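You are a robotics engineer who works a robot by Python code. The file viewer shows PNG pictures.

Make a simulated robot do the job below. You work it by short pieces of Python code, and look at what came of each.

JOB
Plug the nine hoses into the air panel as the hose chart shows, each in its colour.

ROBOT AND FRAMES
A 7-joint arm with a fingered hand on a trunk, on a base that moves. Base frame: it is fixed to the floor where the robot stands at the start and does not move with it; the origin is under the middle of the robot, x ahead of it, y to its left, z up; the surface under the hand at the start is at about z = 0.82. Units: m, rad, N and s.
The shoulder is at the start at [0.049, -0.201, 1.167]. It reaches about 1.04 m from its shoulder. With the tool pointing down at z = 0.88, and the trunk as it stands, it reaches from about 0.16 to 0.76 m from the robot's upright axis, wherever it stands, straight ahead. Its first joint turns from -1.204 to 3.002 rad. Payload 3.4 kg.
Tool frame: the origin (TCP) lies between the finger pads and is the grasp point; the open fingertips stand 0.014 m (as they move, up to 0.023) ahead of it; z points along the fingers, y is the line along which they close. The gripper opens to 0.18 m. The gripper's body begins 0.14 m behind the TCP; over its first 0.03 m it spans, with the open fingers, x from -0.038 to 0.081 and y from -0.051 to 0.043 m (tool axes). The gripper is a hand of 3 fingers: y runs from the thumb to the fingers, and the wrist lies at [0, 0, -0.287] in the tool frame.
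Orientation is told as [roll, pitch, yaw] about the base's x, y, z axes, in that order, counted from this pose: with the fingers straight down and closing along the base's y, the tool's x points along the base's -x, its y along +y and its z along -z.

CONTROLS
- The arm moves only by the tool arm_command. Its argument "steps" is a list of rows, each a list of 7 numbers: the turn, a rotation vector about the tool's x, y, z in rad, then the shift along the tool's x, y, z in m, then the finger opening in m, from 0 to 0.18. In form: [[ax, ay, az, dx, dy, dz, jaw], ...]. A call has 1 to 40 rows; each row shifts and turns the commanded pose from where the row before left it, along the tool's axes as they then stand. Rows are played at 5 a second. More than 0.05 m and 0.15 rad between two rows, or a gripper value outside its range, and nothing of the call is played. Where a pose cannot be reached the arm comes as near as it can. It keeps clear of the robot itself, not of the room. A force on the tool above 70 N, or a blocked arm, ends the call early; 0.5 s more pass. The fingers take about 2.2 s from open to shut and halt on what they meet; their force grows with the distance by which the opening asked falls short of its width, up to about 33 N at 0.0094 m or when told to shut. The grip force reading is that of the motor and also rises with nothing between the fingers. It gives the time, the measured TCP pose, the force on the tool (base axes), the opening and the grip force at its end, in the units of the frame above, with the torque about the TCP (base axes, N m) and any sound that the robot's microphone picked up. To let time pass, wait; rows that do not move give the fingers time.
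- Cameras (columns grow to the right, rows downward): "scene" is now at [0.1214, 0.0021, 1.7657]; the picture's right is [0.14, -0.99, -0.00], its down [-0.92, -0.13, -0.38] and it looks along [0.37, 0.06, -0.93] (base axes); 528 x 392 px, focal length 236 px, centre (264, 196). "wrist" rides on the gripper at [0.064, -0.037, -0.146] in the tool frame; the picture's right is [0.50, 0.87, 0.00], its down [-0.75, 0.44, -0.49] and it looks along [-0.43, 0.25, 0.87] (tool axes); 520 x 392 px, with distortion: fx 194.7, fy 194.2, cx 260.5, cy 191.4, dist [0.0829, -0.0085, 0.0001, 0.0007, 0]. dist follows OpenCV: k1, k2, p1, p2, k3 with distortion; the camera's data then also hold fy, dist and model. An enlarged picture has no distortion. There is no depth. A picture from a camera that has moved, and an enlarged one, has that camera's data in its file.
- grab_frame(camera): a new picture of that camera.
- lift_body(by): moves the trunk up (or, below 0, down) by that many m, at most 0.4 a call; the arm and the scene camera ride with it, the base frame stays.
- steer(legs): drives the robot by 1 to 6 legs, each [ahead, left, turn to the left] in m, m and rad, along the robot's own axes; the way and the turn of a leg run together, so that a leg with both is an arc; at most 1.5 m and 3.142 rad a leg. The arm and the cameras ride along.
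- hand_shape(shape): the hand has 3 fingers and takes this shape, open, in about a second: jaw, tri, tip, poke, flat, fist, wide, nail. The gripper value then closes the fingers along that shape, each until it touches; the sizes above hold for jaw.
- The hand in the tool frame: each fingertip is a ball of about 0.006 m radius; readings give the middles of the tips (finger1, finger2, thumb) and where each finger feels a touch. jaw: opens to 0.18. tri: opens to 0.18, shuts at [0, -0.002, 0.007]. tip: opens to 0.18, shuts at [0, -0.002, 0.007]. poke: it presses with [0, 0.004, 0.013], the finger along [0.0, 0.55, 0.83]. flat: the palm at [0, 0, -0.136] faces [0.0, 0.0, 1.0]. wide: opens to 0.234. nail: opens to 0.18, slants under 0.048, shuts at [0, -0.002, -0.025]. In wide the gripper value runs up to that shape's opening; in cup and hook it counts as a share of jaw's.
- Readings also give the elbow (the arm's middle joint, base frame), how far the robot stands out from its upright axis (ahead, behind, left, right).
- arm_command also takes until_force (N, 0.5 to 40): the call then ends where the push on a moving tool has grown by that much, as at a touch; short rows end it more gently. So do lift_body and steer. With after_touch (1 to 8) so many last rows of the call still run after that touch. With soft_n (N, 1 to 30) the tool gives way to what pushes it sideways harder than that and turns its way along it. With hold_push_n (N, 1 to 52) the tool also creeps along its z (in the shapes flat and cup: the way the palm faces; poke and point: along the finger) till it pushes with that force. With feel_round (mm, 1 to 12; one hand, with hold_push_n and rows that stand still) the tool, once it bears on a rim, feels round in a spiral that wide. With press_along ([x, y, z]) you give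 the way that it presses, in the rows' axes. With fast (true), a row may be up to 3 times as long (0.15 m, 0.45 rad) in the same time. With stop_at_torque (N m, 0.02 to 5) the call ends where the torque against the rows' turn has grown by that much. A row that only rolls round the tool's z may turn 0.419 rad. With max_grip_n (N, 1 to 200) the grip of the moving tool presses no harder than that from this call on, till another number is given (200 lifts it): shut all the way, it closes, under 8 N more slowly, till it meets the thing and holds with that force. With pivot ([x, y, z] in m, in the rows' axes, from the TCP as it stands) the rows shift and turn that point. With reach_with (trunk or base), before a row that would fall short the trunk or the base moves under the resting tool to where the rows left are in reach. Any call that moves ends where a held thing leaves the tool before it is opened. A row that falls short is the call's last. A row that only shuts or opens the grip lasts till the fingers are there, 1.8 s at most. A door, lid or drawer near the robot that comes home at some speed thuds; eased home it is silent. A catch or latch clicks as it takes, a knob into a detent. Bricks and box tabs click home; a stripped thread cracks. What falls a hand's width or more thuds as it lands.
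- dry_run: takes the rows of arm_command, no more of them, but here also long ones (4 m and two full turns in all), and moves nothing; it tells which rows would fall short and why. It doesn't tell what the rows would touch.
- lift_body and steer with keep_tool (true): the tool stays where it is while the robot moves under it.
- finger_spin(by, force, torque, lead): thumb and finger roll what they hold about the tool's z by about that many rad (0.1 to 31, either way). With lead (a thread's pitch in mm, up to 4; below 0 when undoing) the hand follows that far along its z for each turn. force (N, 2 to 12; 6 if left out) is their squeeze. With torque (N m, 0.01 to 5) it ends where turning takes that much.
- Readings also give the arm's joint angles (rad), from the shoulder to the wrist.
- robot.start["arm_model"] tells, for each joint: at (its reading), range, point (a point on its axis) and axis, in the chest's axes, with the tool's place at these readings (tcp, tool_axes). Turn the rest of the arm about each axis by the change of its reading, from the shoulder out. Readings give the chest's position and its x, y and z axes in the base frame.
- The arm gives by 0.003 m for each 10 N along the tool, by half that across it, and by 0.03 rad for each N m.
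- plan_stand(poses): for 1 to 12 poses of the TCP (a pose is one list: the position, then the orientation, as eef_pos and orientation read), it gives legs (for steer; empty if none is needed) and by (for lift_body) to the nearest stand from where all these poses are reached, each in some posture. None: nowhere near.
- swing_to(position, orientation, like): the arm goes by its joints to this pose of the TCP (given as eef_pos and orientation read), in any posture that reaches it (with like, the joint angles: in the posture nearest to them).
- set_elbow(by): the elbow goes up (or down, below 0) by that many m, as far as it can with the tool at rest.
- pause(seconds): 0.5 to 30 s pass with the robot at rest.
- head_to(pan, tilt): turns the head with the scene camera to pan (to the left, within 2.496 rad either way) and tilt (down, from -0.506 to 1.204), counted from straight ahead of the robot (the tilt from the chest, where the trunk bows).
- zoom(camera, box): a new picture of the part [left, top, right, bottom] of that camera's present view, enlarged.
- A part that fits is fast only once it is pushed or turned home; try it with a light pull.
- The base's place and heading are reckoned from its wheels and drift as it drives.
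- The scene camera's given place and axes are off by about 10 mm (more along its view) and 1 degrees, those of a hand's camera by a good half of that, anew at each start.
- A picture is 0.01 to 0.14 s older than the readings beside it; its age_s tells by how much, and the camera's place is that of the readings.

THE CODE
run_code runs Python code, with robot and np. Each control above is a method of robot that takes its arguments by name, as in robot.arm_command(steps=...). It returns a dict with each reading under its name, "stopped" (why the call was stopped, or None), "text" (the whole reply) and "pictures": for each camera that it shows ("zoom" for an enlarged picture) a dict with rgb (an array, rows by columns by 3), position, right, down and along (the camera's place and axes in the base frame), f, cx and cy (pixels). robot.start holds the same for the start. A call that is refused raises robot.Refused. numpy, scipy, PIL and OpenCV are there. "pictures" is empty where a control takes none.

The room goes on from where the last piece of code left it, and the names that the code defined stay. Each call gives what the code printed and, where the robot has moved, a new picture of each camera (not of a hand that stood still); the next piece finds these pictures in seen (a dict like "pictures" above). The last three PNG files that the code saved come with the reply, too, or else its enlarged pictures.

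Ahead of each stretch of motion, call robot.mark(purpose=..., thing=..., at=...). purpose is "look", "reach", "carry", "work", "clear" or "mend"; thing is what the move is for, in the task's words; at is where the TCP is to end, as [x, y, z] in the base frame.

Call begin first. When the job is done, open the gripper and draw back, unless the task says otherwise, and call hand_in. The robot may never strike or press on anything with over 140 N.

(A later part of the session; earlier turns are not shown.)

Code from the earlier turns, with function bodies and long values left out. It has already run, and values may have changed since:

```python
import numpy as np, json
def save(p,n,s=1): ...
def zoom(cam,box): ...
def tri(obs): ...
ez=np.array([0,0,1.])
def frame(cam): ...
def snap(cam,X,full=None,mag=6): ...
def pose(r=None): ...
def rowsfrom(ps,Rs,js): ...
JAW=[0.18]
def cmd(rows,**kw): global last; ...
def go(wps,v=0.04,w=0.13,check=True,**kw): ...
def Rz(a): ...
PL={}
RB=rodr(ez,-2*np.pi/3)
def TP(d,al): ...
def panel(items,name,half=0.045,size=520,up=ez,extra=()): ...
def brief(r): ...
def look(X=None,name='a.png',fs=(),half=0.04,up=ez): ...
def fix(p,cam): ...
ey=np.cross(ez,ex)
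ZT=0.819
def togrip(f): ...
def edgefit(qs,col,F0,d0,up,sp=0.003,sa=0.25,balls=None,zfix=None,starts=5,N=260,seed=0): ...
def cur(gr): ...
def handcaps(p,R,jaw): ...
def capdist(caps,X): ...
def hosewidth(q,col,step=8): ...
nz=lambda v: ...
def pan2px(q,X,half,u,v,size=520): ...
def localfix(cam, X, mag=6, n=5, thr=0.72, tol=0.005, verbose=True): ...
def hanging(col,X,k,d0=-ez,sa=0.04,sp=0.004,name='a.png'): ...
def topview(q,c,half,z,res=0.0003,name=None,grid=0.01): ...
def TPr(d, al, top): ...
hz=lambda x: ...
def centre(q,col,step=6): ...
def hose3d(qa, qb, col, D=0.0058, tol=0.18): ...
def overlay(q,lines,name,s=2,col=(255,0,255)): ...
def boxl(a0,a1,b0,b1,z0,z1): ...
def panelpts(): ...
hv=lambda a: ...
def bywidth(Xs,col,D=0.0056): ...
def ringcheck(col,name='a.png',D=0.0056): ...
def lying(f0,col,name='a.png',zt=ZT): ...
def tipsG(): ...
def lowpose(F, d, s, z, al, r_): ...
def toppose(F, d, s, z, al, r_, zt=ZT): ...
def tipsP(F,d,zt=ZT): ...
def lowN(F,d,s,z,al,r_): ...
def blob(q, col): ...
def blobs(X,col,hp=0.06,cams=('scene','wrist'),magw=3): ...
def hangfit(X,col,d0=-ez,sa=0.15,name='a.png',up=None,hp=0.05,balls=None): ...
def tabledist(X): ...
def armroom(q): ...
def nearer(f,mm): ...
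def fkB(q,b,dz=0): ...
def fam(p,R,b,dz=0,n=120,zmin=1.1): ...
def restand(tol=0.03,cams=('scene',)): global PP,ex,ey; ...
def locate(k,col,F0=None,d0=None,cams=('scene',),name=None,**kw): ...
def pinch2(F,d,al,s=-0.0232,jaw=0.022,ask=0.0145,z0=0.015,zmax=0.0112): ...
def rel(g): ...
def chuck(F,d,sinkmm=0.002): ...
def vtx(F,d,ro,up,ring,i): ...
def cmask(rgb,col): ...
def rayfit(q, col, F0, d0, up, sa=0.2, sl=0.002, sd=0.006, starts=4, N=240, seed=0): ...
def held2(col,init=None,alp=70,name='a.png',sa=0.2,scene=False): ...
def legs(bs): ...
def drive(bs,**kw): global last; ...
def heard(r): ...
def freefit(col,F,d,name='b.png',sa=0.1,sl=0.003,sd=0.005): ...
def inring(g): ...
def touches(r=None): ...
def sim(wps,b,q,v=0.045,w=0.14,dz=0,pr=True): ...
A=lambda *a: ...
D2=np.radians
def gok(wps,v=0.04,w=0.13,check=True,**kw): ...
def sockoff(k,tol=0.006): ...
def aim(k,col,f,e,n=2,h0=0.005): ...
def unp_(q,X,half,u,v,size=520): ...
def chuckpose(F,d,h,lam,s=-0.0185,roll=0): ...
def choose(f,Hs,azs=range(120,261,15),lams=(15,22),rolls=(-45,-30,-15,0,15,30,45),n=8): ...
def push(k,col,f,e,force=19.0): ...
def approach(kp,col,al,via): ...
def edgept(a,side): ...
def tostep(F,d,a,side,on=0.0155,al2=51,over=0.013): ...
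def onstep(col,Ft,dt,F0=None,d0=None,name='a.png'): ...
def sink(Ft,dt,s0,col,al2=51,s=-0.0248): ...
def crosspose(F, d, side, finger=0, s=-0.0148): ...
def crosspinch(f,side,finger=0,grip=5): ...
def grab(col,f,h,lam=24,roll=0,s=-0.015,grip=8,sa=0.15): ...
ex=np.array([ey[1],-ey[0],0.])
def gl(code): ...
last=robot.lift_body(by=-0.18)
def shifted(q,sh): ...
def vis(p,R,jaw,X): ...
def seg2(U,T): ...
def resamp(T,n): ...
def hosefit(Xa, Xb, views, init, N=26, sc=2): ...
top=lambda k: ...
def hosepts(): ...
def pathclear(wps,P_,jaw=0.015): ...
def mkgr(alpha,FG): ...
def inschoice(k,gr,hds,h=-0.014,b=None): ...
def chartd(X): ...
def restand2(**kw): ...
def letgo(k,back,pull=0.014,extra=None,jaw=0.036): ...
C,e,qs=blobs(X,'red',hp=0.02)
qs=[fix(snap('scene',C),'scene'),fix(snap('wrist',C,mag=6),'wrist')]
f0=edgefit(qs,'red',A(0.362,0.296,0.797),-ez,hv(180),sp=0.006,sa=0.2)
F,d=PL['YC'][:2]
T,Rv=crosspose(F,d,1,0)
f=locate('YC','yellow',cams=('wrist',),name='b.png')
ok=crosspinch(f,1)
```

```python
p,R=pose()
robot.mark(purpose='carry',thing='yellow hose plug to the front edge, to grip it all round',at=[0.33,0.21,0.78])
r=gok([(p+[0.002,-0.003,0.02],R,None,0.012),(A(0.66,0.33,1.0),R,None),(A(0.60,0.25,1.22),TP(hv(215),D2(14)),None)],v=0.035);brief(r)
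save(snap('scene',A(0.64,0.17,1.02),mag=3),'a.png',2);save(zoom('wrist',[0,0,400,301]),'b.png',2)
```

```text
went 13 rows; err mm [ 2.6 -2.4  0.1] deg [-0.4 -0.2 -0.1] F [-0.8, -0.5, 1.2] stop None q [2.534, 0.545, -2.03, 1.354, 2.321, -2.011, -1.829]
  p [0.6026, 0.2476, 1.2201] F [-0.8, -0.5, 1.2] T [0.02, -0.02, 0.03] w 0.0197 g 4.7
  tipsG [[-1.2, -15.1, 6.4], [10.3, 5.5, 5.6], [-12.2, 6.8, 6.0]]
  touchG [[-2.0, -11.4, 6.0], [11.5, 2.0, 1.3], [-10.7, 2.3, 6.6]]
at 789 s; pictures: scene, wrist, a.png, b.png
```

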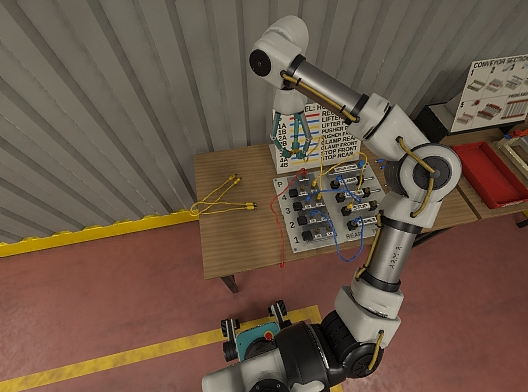

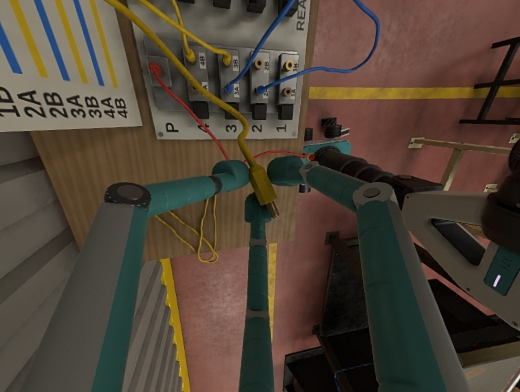

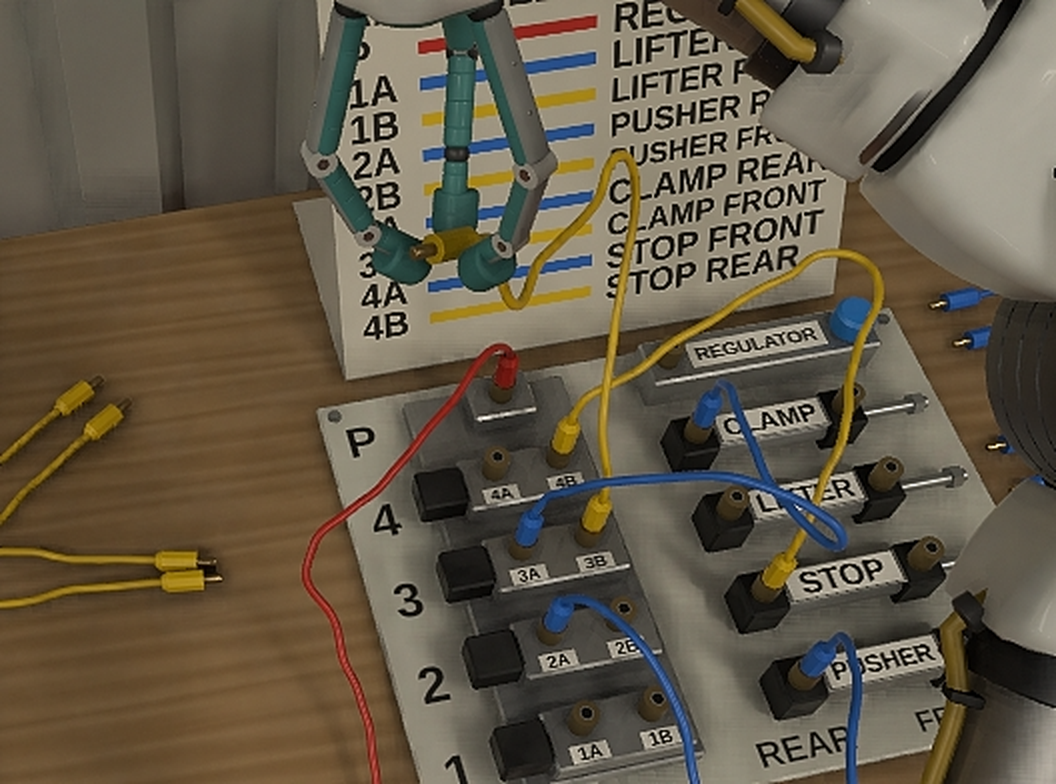

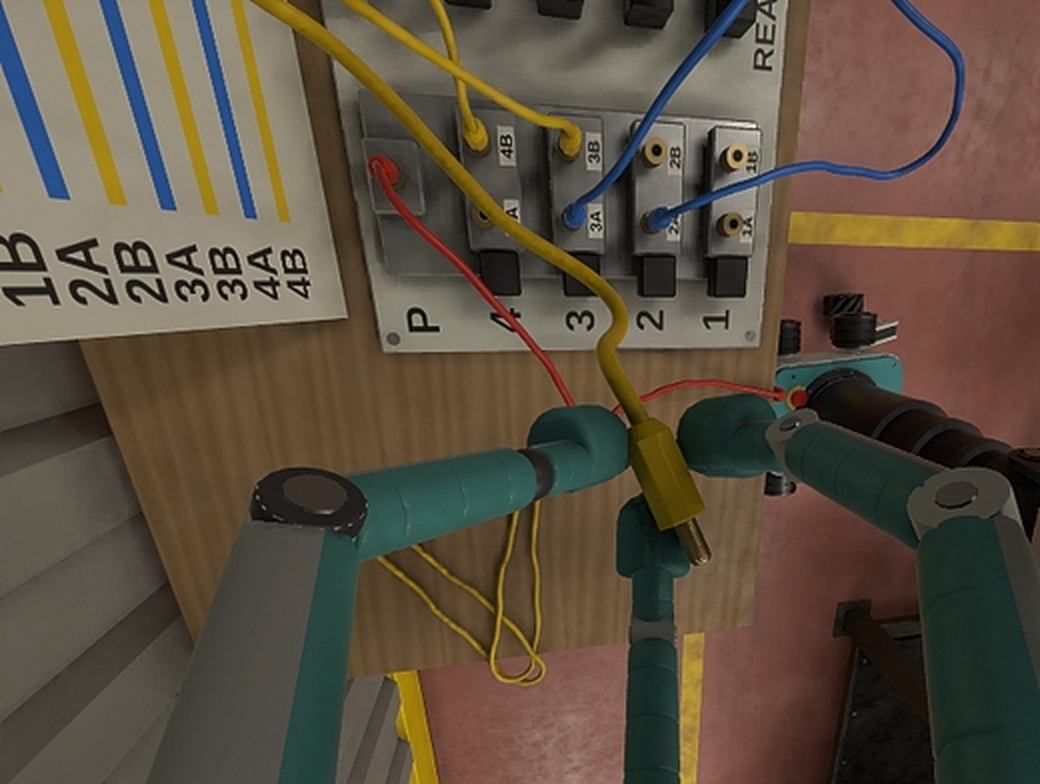

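```python
qc=np.array(last['joint angles']);bc=np.array(last['robot x, y, heading'])
FR=f0;pc,Rc=chuckpose(FR[0],FR[1],hv(183),30,-0.015,0)
q_a=sim([(A(0.61,0.30,1.11),TP(hv(240),D2(12)),None)],bc,qc)
for b in ([-0.25,0.38,0.1],[-0.27,0.34,0.1],[-0.27,0.36,0.0],[-0.27,0.30,0.15]):
    b=np.array(b);print(b,fkB(q_a,b)[0])
    qq=sim([(A(0.33,0.215,0.98),TP(hv(250),D2(0)),None),(A(0.325,0.21,0.78),TP(hv(255),D2(0)),None)],b,q_a)
    qq=sim([(A(0.28,0.24,0.80),TP(hv(220),D2(0)),None),(pc+[-0.04,0,0.02],Rc,None),(pc,Rc,None),(pc+[-0.04,0,-0.01],Rc,None)],b,qq)
```

```text
4 rows; end [ 2.39  0.58 -2.    1.64  2.16 -1.76 -2.07  0.    1.38] min margins [0.46 0.96 0.55 0.87 0.57 0.06 0.93] err 0.0 elbow 1.38
[-0.25  0.38  0.1 ] [0.32982478 0.23083259 1.10998939]
8 rows; end [ 1.95  0.82 -2.22  1.98  1.58 -1.1  -2.2   0.    1.23] min margins [0.61 1.07 0.35 0.51 0.77 0.36 0.79] err 0.0 elbow 1.23
13 rows; end [ 1.81  0.82 -2.23  2.33  0.67 -1.18 -0.24  0.    1.19] min margins [0.96 1.19 0.34 0.15 1.3  0.81 0.97] err 0.0 elbow 1.19
[-0.27  0.34  0.1 ] [0.30982478 0.19083259 1.10998939]
8 rows; end [ 1.93  0.7  -2.19  1.9   1.63 -1.09 -2.18  0.    1.23] min margins [0.63 1.02 0.38 0.6  0.76 0.36 0.81] err 0.0 elbow 1.23
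13 rows; end [ 1.83  0.68 -2.23  2.24  0.74 -1.15 -0.19  0.    1.2 ] min margins [0.97 1.06 0.34 0.24 1.25 0.84 1.  ] err 0.0 elbow 1.2
[-0.27  0.36  0.  ] [0.29203618 0.15369192 1.10998939]
8 rows; end [ 1.9   0.61 -2.15  1.83  1.66 -1.1  -2.26  0.    1.23] min margins [0.64 0.98 0.42 0.67 0.75 0.35 0.74] err 0.0 elbow 1.23
13 rows; end [ 1.83  0.61 -2.21  2.2   0.76 -1.11 -0.25  0.    1.2 ] min margins [0.98 0.98 0.36 0.28 1.22 0.88 0.92] err 0.0 elbow 1.2
[-0.27  0.3   0.15] [0.31655541 0.17999817 1.10998939]
8 rows; end [ 1.94  0.68 -2.19  1.91  1.63 -1.08 -2.11  0.    1.23] min margins [0.63 1.01 0.37 0.59 0.75 0.36 0.88] err 0.0 elbow 1.23
13 rows; end [ 1.85  0.62 -2.24  2.23  0.77 -1.17 -0.11  0.    1.21] min margins [0.96 1.01 0.32 0.25 1.25 0.82 1.07] err 0.0 elbow 1.21
at 789 s; pictures: none, as the robot has not moved
```

```python
r=gok([(A(0.61,0.30,1.11),TP(hv(240),D2(12)),None)],v=0.035)
drive([[-0.26,0.35,0.1]]);print(touches())
r=gok([(A(0.33,0.21,0.98),TP(hv(250),D2(3)),None),(A(0.335,0.21,0.82),TP(hv(255),D2(0)),None)],v=0.03);brief(r)
save(snap('scene',A(0.5,0.17,0.9),mag=4),'a.png',2)
```

```text
went 4 rows; err mm [-0.6  0.7  0.7] deg [0.5 0.2 0.2] F [0.2, 0.3, 0.0] stop None q [2.405, 0.571, -1.983, 1.646, 2.169, -1.78, -2.046]
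base [-0.2607, 0.3488, 0.105] None tcp [0.323, 0.2055, 1.1108] g 5.1 0.0196
3
went 10 rows; err mm [ 0.4 -1.3  0.7] deg [-0.  -0.1  0.1] F [0.1, -0.6, -0.1] stop stopped in row 10: the held thing left the tool; the commanded pose is now the measured one q [1.979, 0.768, -2.119, 1.951, 1.663, -1.19, -2.194]
  p [0.3354, 0.2087, 0.8207] F [0.1, -0.6, -0.1] T [0.03, 0.01, 0.02] w 0.0097 g 4.9
  tipsG [[0.1, -6.6, 5.4], [5.1, 3.5, 4.7], [-6.5, 3.9, 5.4]]
  > stopped in row 10: the held thing left the tool; the commanded pose is now the measured one
Traceback (most recent call last):
  File "code318", line 3, in <module>
    r=gok([(A(0.33,0.21,0.98),TP(hv(250),D2(3)),None),(A(0.335,0.21,0.82),TP(hv(255),D2(0)),None)],v=0.03);brief(r)
  File "code217", line 4, in gok
    if r['stopped']: brief(r);raise RuntimeError('stopped')
                              ^^^^^^^^^^^^^^^^^^^^^^^^^^^^^
RuntimeError: stopped
at 796 s; pictures: scene, wrist
```

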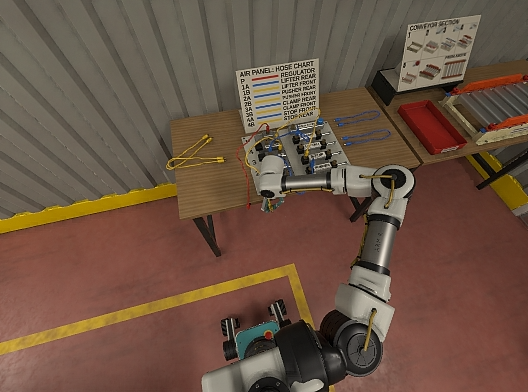

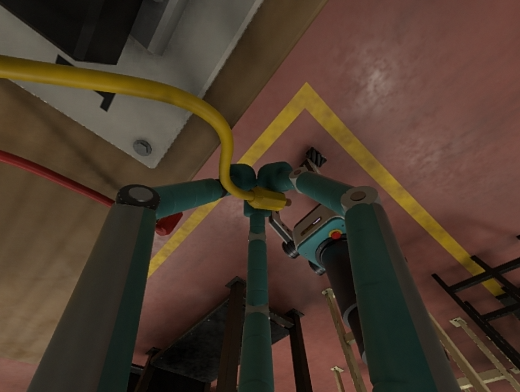

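```python
save(snap('scene',A(0.52,0.17,0.9),mag=4.5),'a.png',2);save(frame('wrist'),'b.png',2)
```

```text
at 797 s; pictures: a.png, b.png
```

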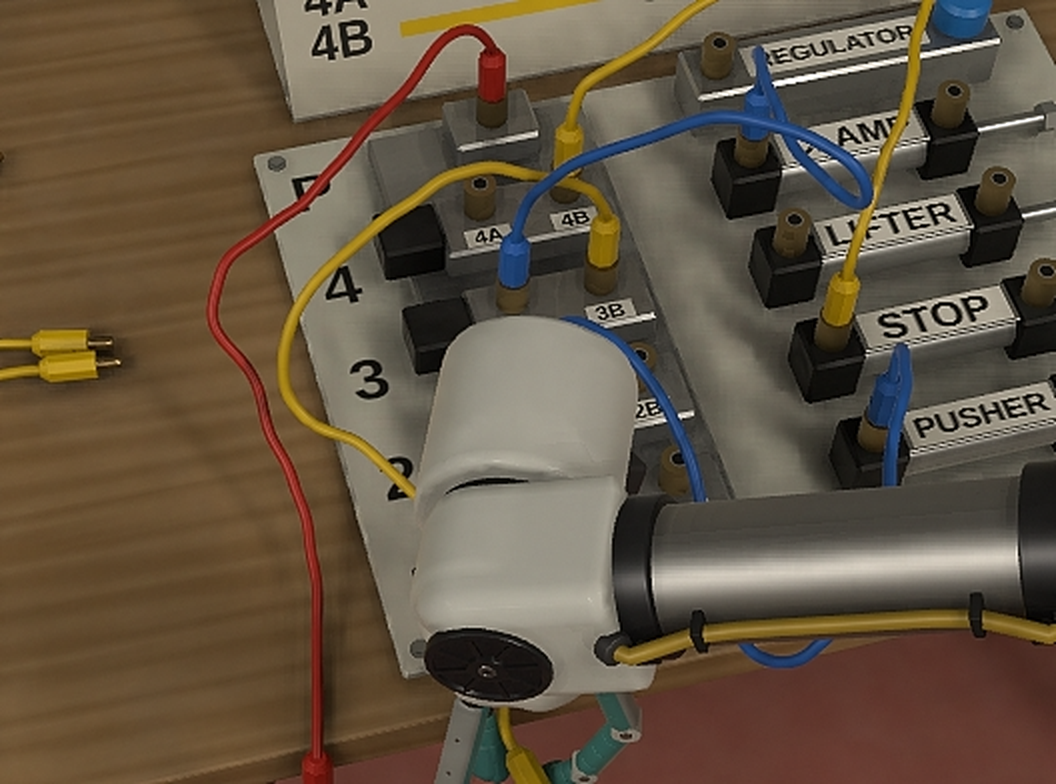

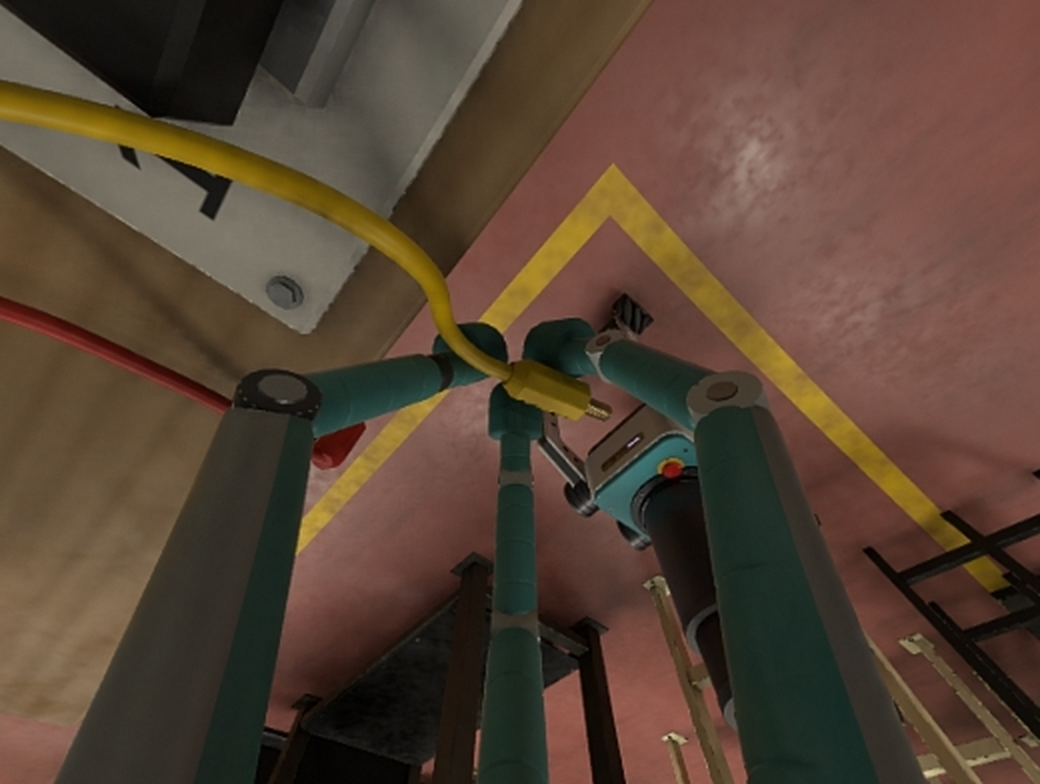

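```python
p,R=pose();robot.mark(purpose='clear',thing='yellow hose plug, left hanging',at=[0.32,0.21,0.79])
r=cmd(rowsfrom([p,p+[-0.004,0,-0.012],p+[-0.008,0,-0.024],p+[-0.01,0,-0.03],p+[-0.01,0,-0.03]],[R]*5,[0,JAW[0],0.015,0.03,0.044]));brief(r)
save(snap('scene',A(0.45,0.2,0.85),mag=4.5),'a.png',2);save(frame('wrist'),'b.png',2)
```

```text
p [0.3243, 0.2085, 0.7928] F [-0.5, 0.5, 0.6] T [-0.01, -0.01, -0.02] w 0.0434 g 0.1
  tipsG [[0.3, -28.1, 7.2], [24.2, 13.3, 7.9], [-24.2, 14.0, 8.2]]
at 799 s; pictures: scene, wrist, a.png, b.png
```

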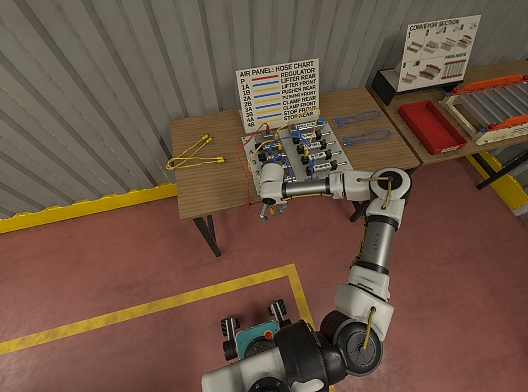

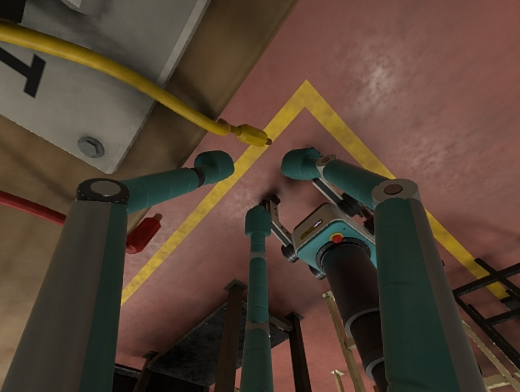

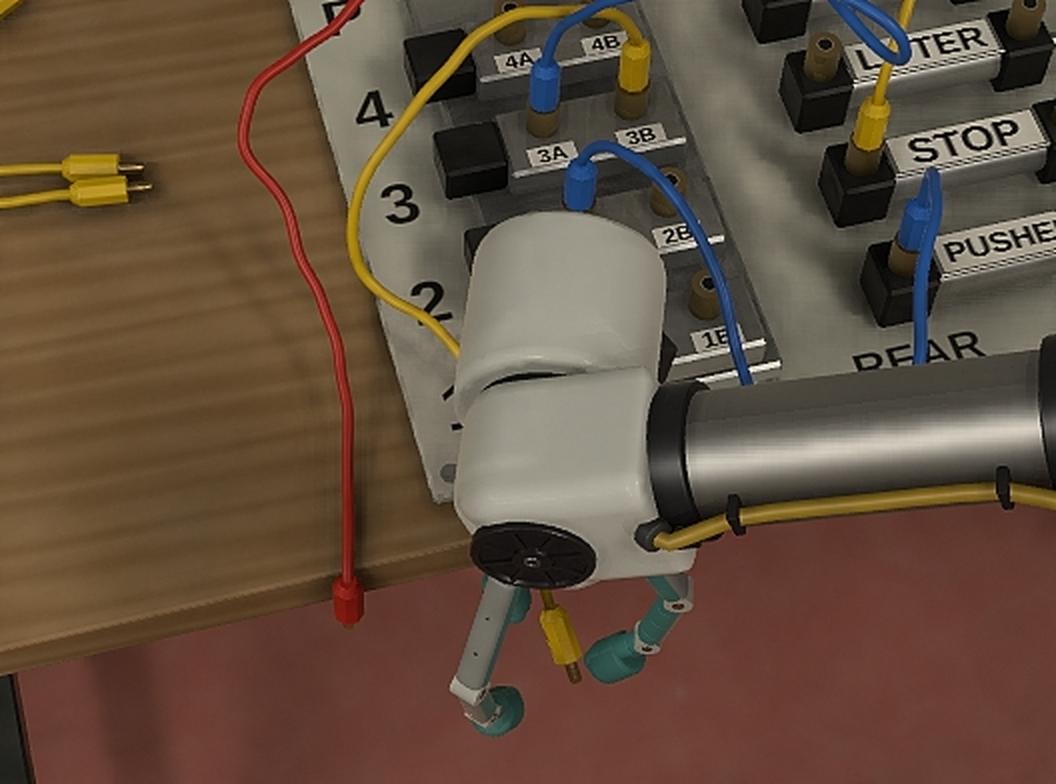

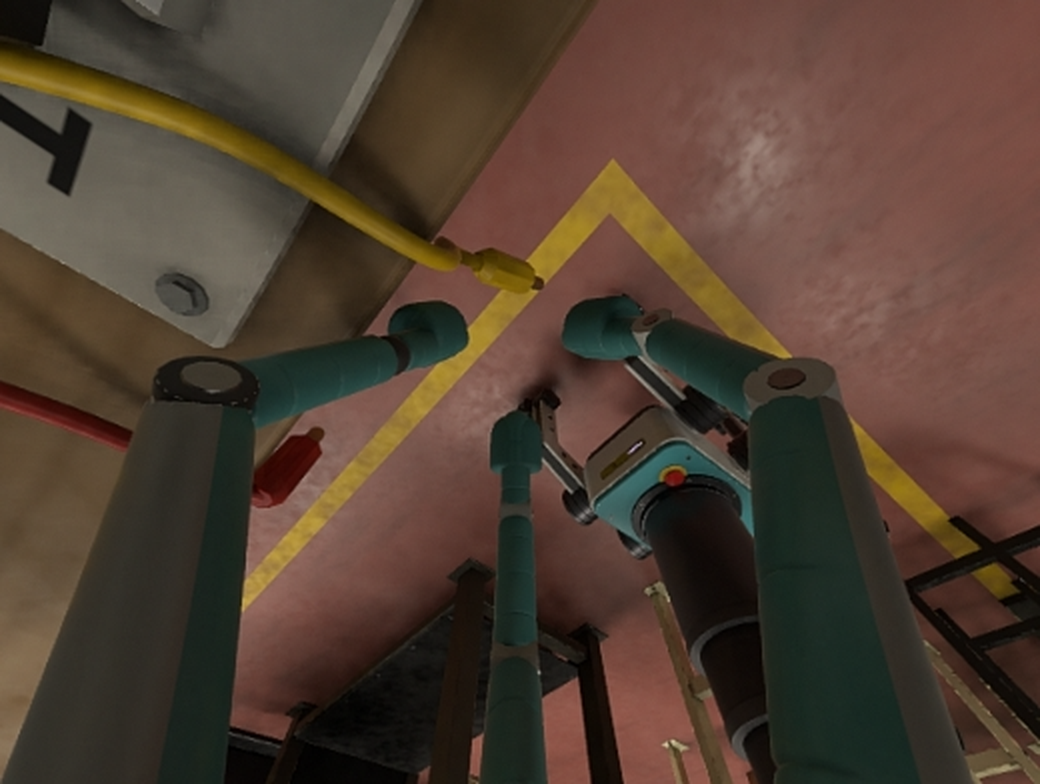

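```python
sh=restand2(tol=0.025)
s=fix(frame('scene'),'scene');w=fix(frame('wrist'),'wrist');X,e=tri([(s,249,204),(w,144,234)]);print(X,e)
qs=[fix(snap('scene',X),'scene'),fix(snap('wrist',X,mag=5),'wrist')]
FR=edgefit(qs,'red',X-[0,0,0.012],-ez,hv(180),sp=0.004,sa=0.15);print(FR);panel([(q,[FR],FR[0]-0.015*FR[1]) for q in qs],'a.png',half=0.04,up=hv(180))
topview(qs[0],(0.38,0.27),0.06,ZT,res=0.0002,name='b.png',grid=0.005)
X,e=tri([(s,268,208),(w,253,135)]);print(X,e);qs=[fix(snap('scene',X),'scene'),fix(snap('wrist',X,mag=5),'wrist')]
FY=edgefit(qs,'yellow',X+0.012*nz([-0.7,-0.1,-0.7]),nz([-0.7,-0.1,-0.7]),ez,sp=0.005,sa=0.25);print(FY);panel([(q,[FY],FY[0]-0.015*FY[1]) for q in qs],'c.png',half=0.04)
```

```text
scene REG [-0.5  1.3] 0.8 | scene CF [-0.3  1.3] 0.8 | scene LR [-0.3  1.2] 0.82 | 
rms mm 0.056 max 0.36 cal [[ 2.1 -4.2  5.8  6.4  3.6  3.3]
 [ 0.5  1.4  2.2 -3.7  9.7 -6.6]] sd wrist [0.3 0.3 0.6 0.5 0.5 0.7] stands [[  5.4  -8.2 -10.7]
 [  4.9  -5.6  -6.1]
 [  4.4  -5.3  -6.4]
 [  4.6  -5.4  -6.4]
 [  5.5  -6.4  -8.2]
 [  0.6  -8.6  -9.8]
 [ -3.1  -5.3  -5.7]
 [ -1.2  -6.   -3.1]
 [  1.3  -7.6  -4.9]
 [ -0.9  -5.8  -9.1]
 [ -3.3  -3.3  -4.8]
 [ -0.7   2.4   3.9]
 [ -0.7  -1.1  -0.3]
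 [ -0.9  -1.7  -0.2]
 [  0.2  -1.    0.8]] sd sock [1.34 1.21 0.56]
panel shift mm [-0.2  1.1] deg -0.03 3
[0.36963164 0.29446672 0.81316481] [np.float64(0.002563260168495829), np.float64(0.0025632601684959034)]
scores [np.float64(46.4), np.float64(46.2), np.float64(46.0), np.float64(45.8), np.float64(44.2)] tip spread mm [0.  0.2 0.  0.1 0.3] ang [0.  0.2 0.1 0.  0.3]
(array([0.36560236, 0.29989407, 0.79156818]), array([-0.04589829,  0.04436206, -0.9979606 ]), np.float64(0.7914156174416418))
[0.35693706 0.19741314 0.75652734] [np.float64(0.01166674005934532), np.float64(0.011666740059345237)]
scores [np.float64(28.3), np.float64(19.7), np.float64(13.7), np.float64(10.0), np.float64(-14.2)] tip spread mm [0.  2.4 0.4 1.  8. ] ang [ 0.   3.6  0.8  3.6 28.4]
(array([0.33949893, 0.18807455, 0.73458532]), array([-0.72866499, -0.17559595, -0.66197688]), np.float64(-0.05312601202197166))
at 799 s; pictures: a.png, b.png, c.png
```

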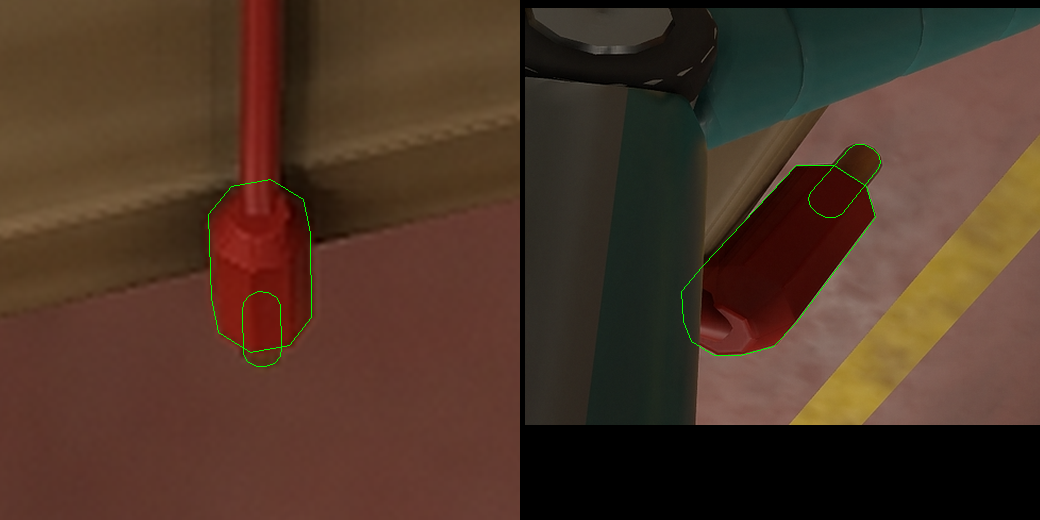

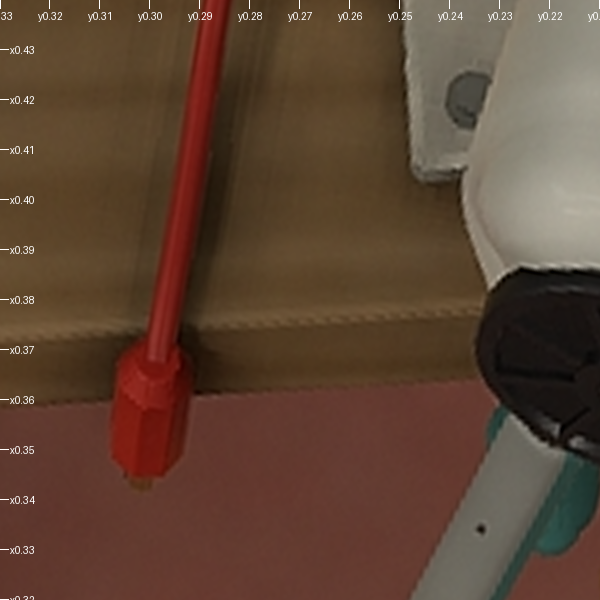

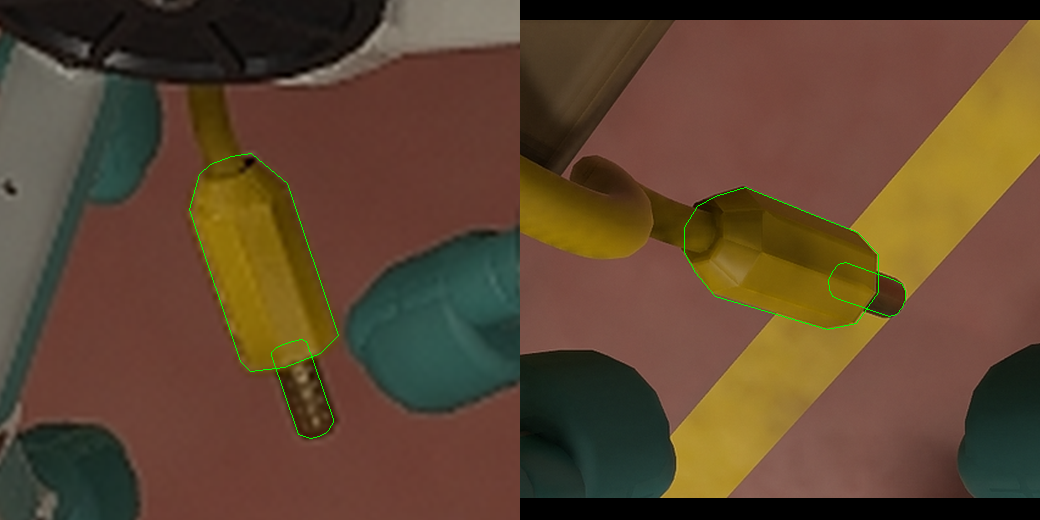

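```python
def facepose(F,d,up,lam,s,off,r_):
    # low balls' midpoint at s along the plug, off from its axis along up
    _,R=chuckpose(F,d,up,lam);up=nz(up-(up@d)*d);return F+s*d+off*up-R@RB.T@np.array([0,r_/2,0.007]),R
dR=nz(FR[1]-ez);T,Rf=facepose(FR[0],dR,-ex,42,-0.022,0.017,0.018)
qc=np.array(last['joint angles']);bc=np.array(last['robot x, y, heading'])
W=[(A(0.295,0.245,0.81),TP(hv(228),D2(-12)),0.036),(T-0.025*ex+[0,0,0.004],Rf,0.024),(T,Rf,0.024,0.02)]
qq=sim(W,bc,qc);T2,_=facepose(FR[0],dR,-ex,42,-0.022,-0.002,0.018);sim([(T2,Rf,None),(T2-0.04*ex,Rf,None)],bc,qq)
robot.mark(purpose='reach',thing='red hose plug at the table edge',at=T2.tolist())
r=gok(W,v=0.035);print(r['elbow'])
g=freefit('red',FR[0],FR[1],name='b.png',sa=0.05,sl=0.003,sd=0.002);print(inring(g))
```

```text
12 rows; end [ 1.61  0.79 -2.1   2.3   0.4  -1.32 -0.19  0.    1.13] min margins [1.02 1.19 0.42 0.13 1.3  0.64 1.01] err 0.0 elbow 1.13
2 rows; end [ 1.6   0.8  -2.11  2.35  0.37 -1.36 -0.16  0.    1.13] min margins [1.35 1.18 0.46 0.16 2.44 0.64 2.79] err 0.0 elbow 1.13
went 13 rows; err mm [ 1.3 -0.7 -1.2] deg [ 0.3 -0.1  0.1] F [-0.4, 0.1, 0.1] stop None q [1.592, 0.782, -2.08, 2.313, 0.4, -1.353, -0.195]
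[0.125, -0.0635, 1.1288]
scores [31.4, 31.3, 31.2] ang [0.  0.  0.1] F [0.3634 0.2988 0.792 ] d [-0.05  0.04 -1.  ] moved [-2.2 -1.1  0.5]
axis in tip plane [-0.6 28.3] s -33.4 [ 0.02 -0.69  0.73]
(array([-0.00058843,  0.0283283 ]), np.float64(-0.033357284983193014))
at 802 s; pictures: scene, wrist, b.png
```

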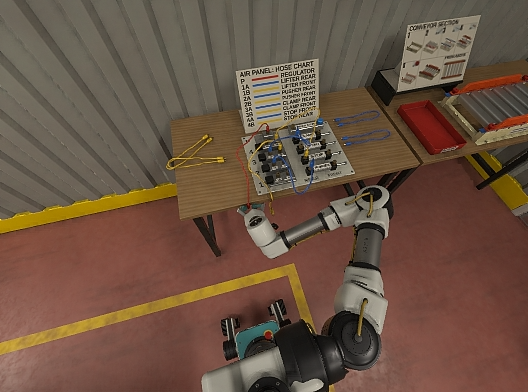

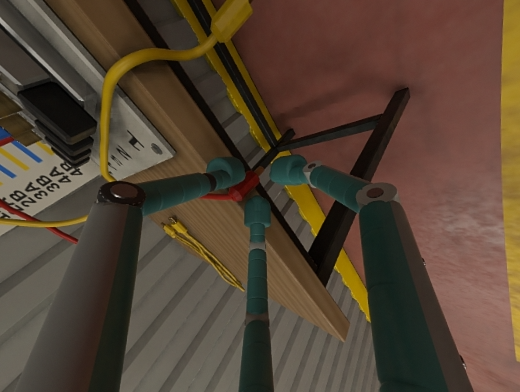

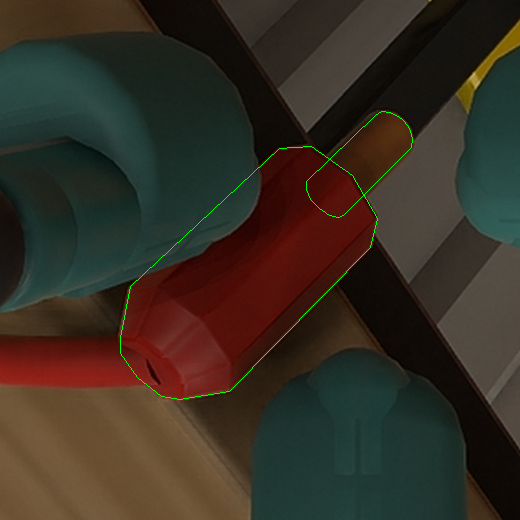

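```python
T2,Rf=facepose(g[0],dR,-ex,42,-0.0225,-0.006,0.018);T1,_=facepose(g[0],dR,-ex,42,-0.0225,0.006,0.018)
r=go([(T1,Rf,None)],v=0.012,check=False)
r=go([(T2,Rf,None)],v=0.002,until_force=3.0,check=False);brief(r)
def tipsF(g):
    p,R=pose();return (np.array([[(X-g[0])@dR,(X-g[0])@ey,-(X-g[0]-((X-g[0])@dR)*dR)@ex] for X in [p+R@np.array(t) for t in last['fingertips']]])*1000).round(1)
print(tipsF(g))
p,R=pose();r=cmd(rowsfrom([p]*3,[R]*3,[0,0.012,0.012]),max_grip_n=4);brief(r);print(tipsF(g));f=held2('red',init=g[:2],scene=True)
```

```text
went 1 rows; err mm [-0.8 -0.4 -0.2] deg [-0.1 -0.1  0.2] F [-0.3, 0.6, 0.1] stop None q [1.606, 0.784, -2.082, 2.299, 0.408, -1.326, -0.199]
went 7 rows; err mm [-4.   0.1 -0.7] deg [-0.  -0.2  0.2] F [-2.4, 0.5, 1.3] stop stopped in row 7: the force on the tool changed by as much as was asked; the commanded pose now lies on the row's line, as far along as the tool got q [1.607, 0.775, -2.073, 2.274, 0.424, -1.314, -0.211]
  p [0.3546, 0.2981, 0.8131] F [-2.4, 0.5, 1.3] T [-0.02, 0.01, -0.03] w 0.0235 g 0.1
  tipsG [[-0.0, -18.8, 6.7], [15.6, 8.3, 6.8], [-15.7, 8.7, 7.3]]
  touchG [None, None, [-14.2, 13.4, 14.1]]
  > stopped in row 7: the force on the tool changed by as much as was asked; the commanded pose now lies on the row's line, as far along as the tool got
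[[ -3.3   0.2  18.9]
 [-21.4  15.3  -1.5]
 [-21.2 -16.   -2. ]]
  p [0.3548, 0.2984, 0.813] F [0.2, -0.2, 0.6] T [0.01, -0.01, 0.0] w 0.0134 g 4.4
  tipsG [[0.9, -9.5, 6.5], [12.6, 5.3, 6.7], [-11.2, 6.1, 7.4]]
  > mean force: [-0.33, -0.2, -0.08]
  touchG [[0.5, -5.7, 9.3], [7.8, 5.2, 7.2], [-6.1, 6.4, 6.0]]
[[ -9.6   1.2  11.8]
 [-19.3  12.6   0.6]
 [-19.4 -11.1  -0.4]]
scores [19.2, 19.2, 19.1, 19.1] ang [0.  0.  0.1 0. ] k 0.978 | tilt 0.6 G: F [-0.9 -7.5 23.3] alpha 49.3 side -0.7 ball dist [12.5 13.2 10.6] ball s [-11.5 -21.2 -20.9]
at 806 s; pictures: scene, wrist, a.png
```

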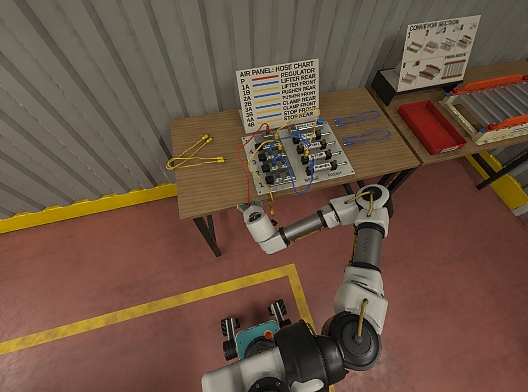

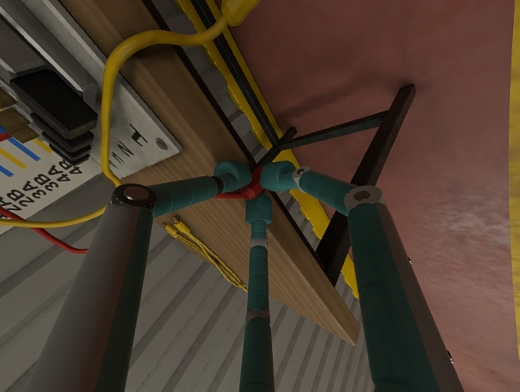

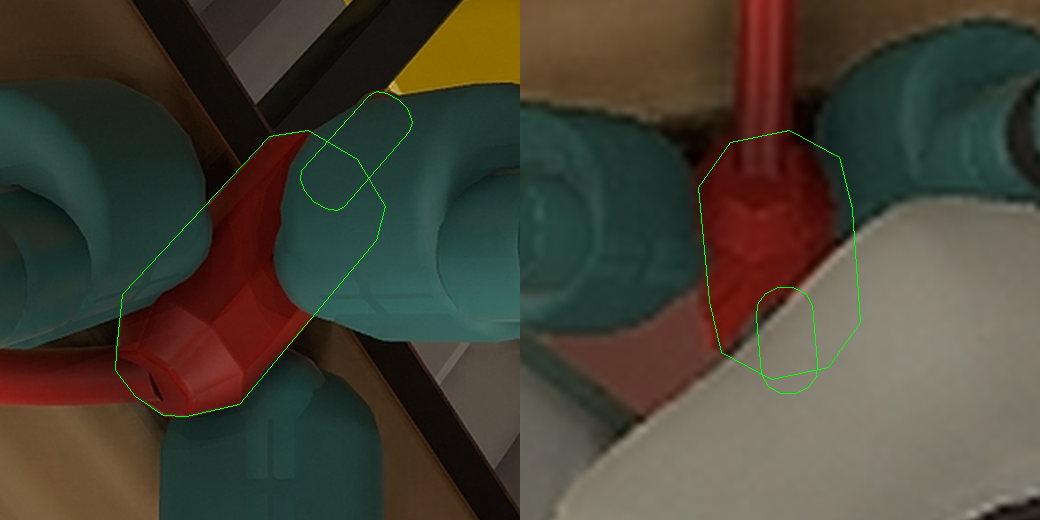

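```python
gr=togrip(f);p,R=pose();F1=f[0]-0.042*ex-[0,0,0.010];_,R2=chuckpose(F1,-ez,-ex,30);T=F1-R2@gr[0]
robot.mark(purpose='carry',thing='red hose plug, out from the table edge',at=T.tolist())
r=gok([(p-0.008*ex,R,None,0.008),(T,R2,None)],v=0.012,w=0.08,check=False);brief(r);f=held2('red',init=cur(gr),name='c.png')
r=cmd([[0,0,0,0,0,0,0.034]])
save(frame('wrist'),'a.png',2);g=freefit('red',f[0],f[1],sa=0.25,sl=0.008,sd=0.005);print(inring(g))
```

```text
went 4 rows; err mm [-0.4 -0.6  0.2] deg [-0.3  0.2 -0.4] F [0.5, -0.9, -0.5] stop None q [1.655, 0.775, -2.035, 2.32, 0.681, -1.319, -0.291]
  p [0.3168, 0.2961, 0.8045] F [0.5, -0.9, -0.5] T [0.0, 0.02, -0.01] w 0.0138 g 3.7
  tipsG [[0.9, -9.5, 6.5], [13.6, 8.3, 7.1], [-11.2, 6.1, 7.4]]
  touchG [[0.0, -3.6, 10.3], [7.2, 7.6, 7.3], [-6.1, 6.5, 7.7]]
scores [20.3, 20.1, 20.0, 19.3] ang [0.  0.3 0.3 0.5] k 0.972 | tilt 9.3 G: F [ 1.7 -7.1 23.1] alpha 50.5 side -0.1 ball dist [12.5 11.9 13. ] ball s [-11.3 -22.2 -20.5]
scores [-4.9, -5.5, -5.7] ang [ 0.  18.  27.4] F [0.3497 0.2834 0.7857] d [ 0.3   0.33 -0.89] moved [ 27.5 -14.9   4.8]
axis in tip plane [-23.4  22.5] s -27.2 [ 0.31 -0.17  0.93]
(array([-0.02338481,  0.02252384]), np.float64(-0.02722050846860995))
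at 810 s; pictures: scene, wrist, c.png, a.png, b.png
```

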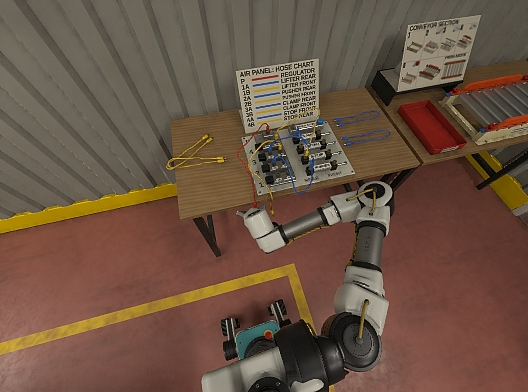

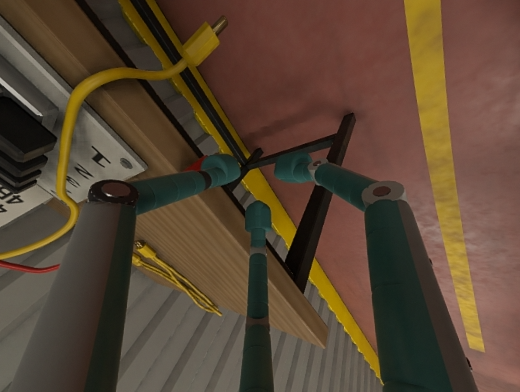

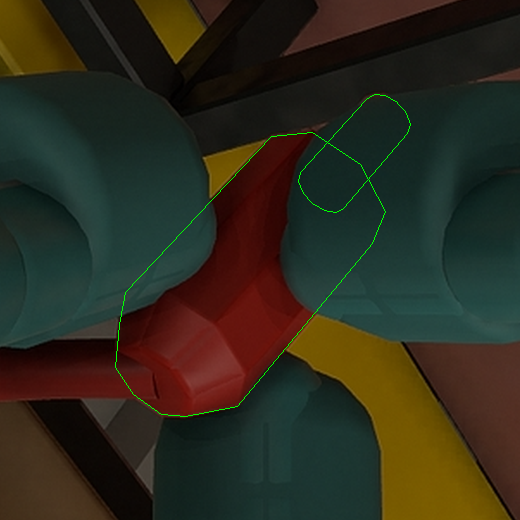

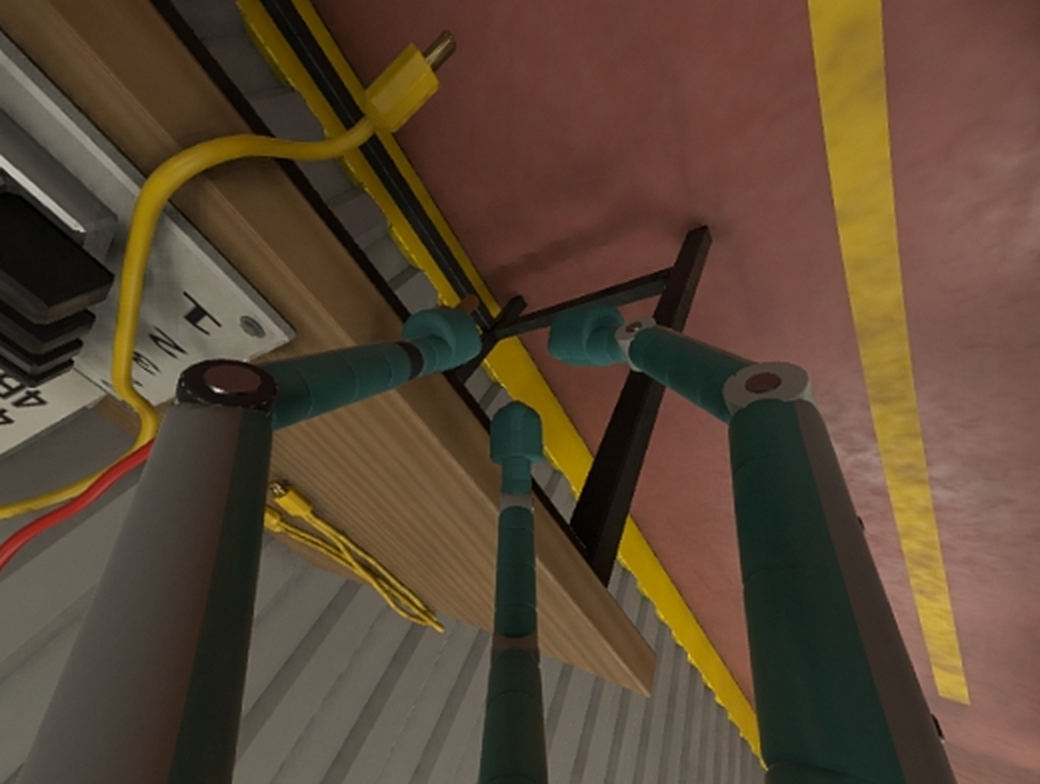

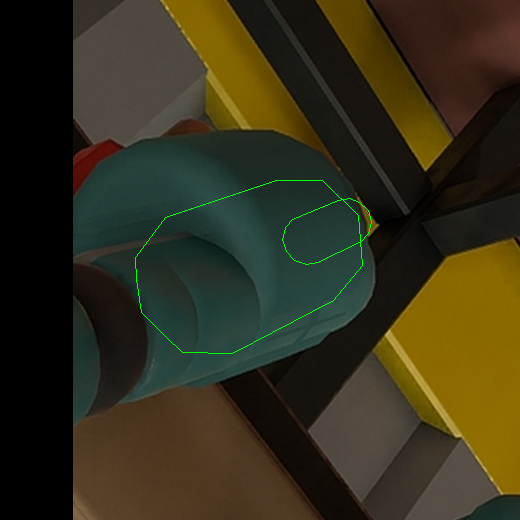

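```python
q=fix(snap('scene',A(0.36,0.29,0.81)),'scene');save(q,'a.png',2);topview(q,(0.37,0.28),0.06,ZT,res=0.0002,name='b.png',grid=0.005);save(snap('scene',A(0.55,0.22,0.85),mag=3.5),'c.png',2)
```

```text
at 810 s; pictures: a.png, b.png, c.png
```

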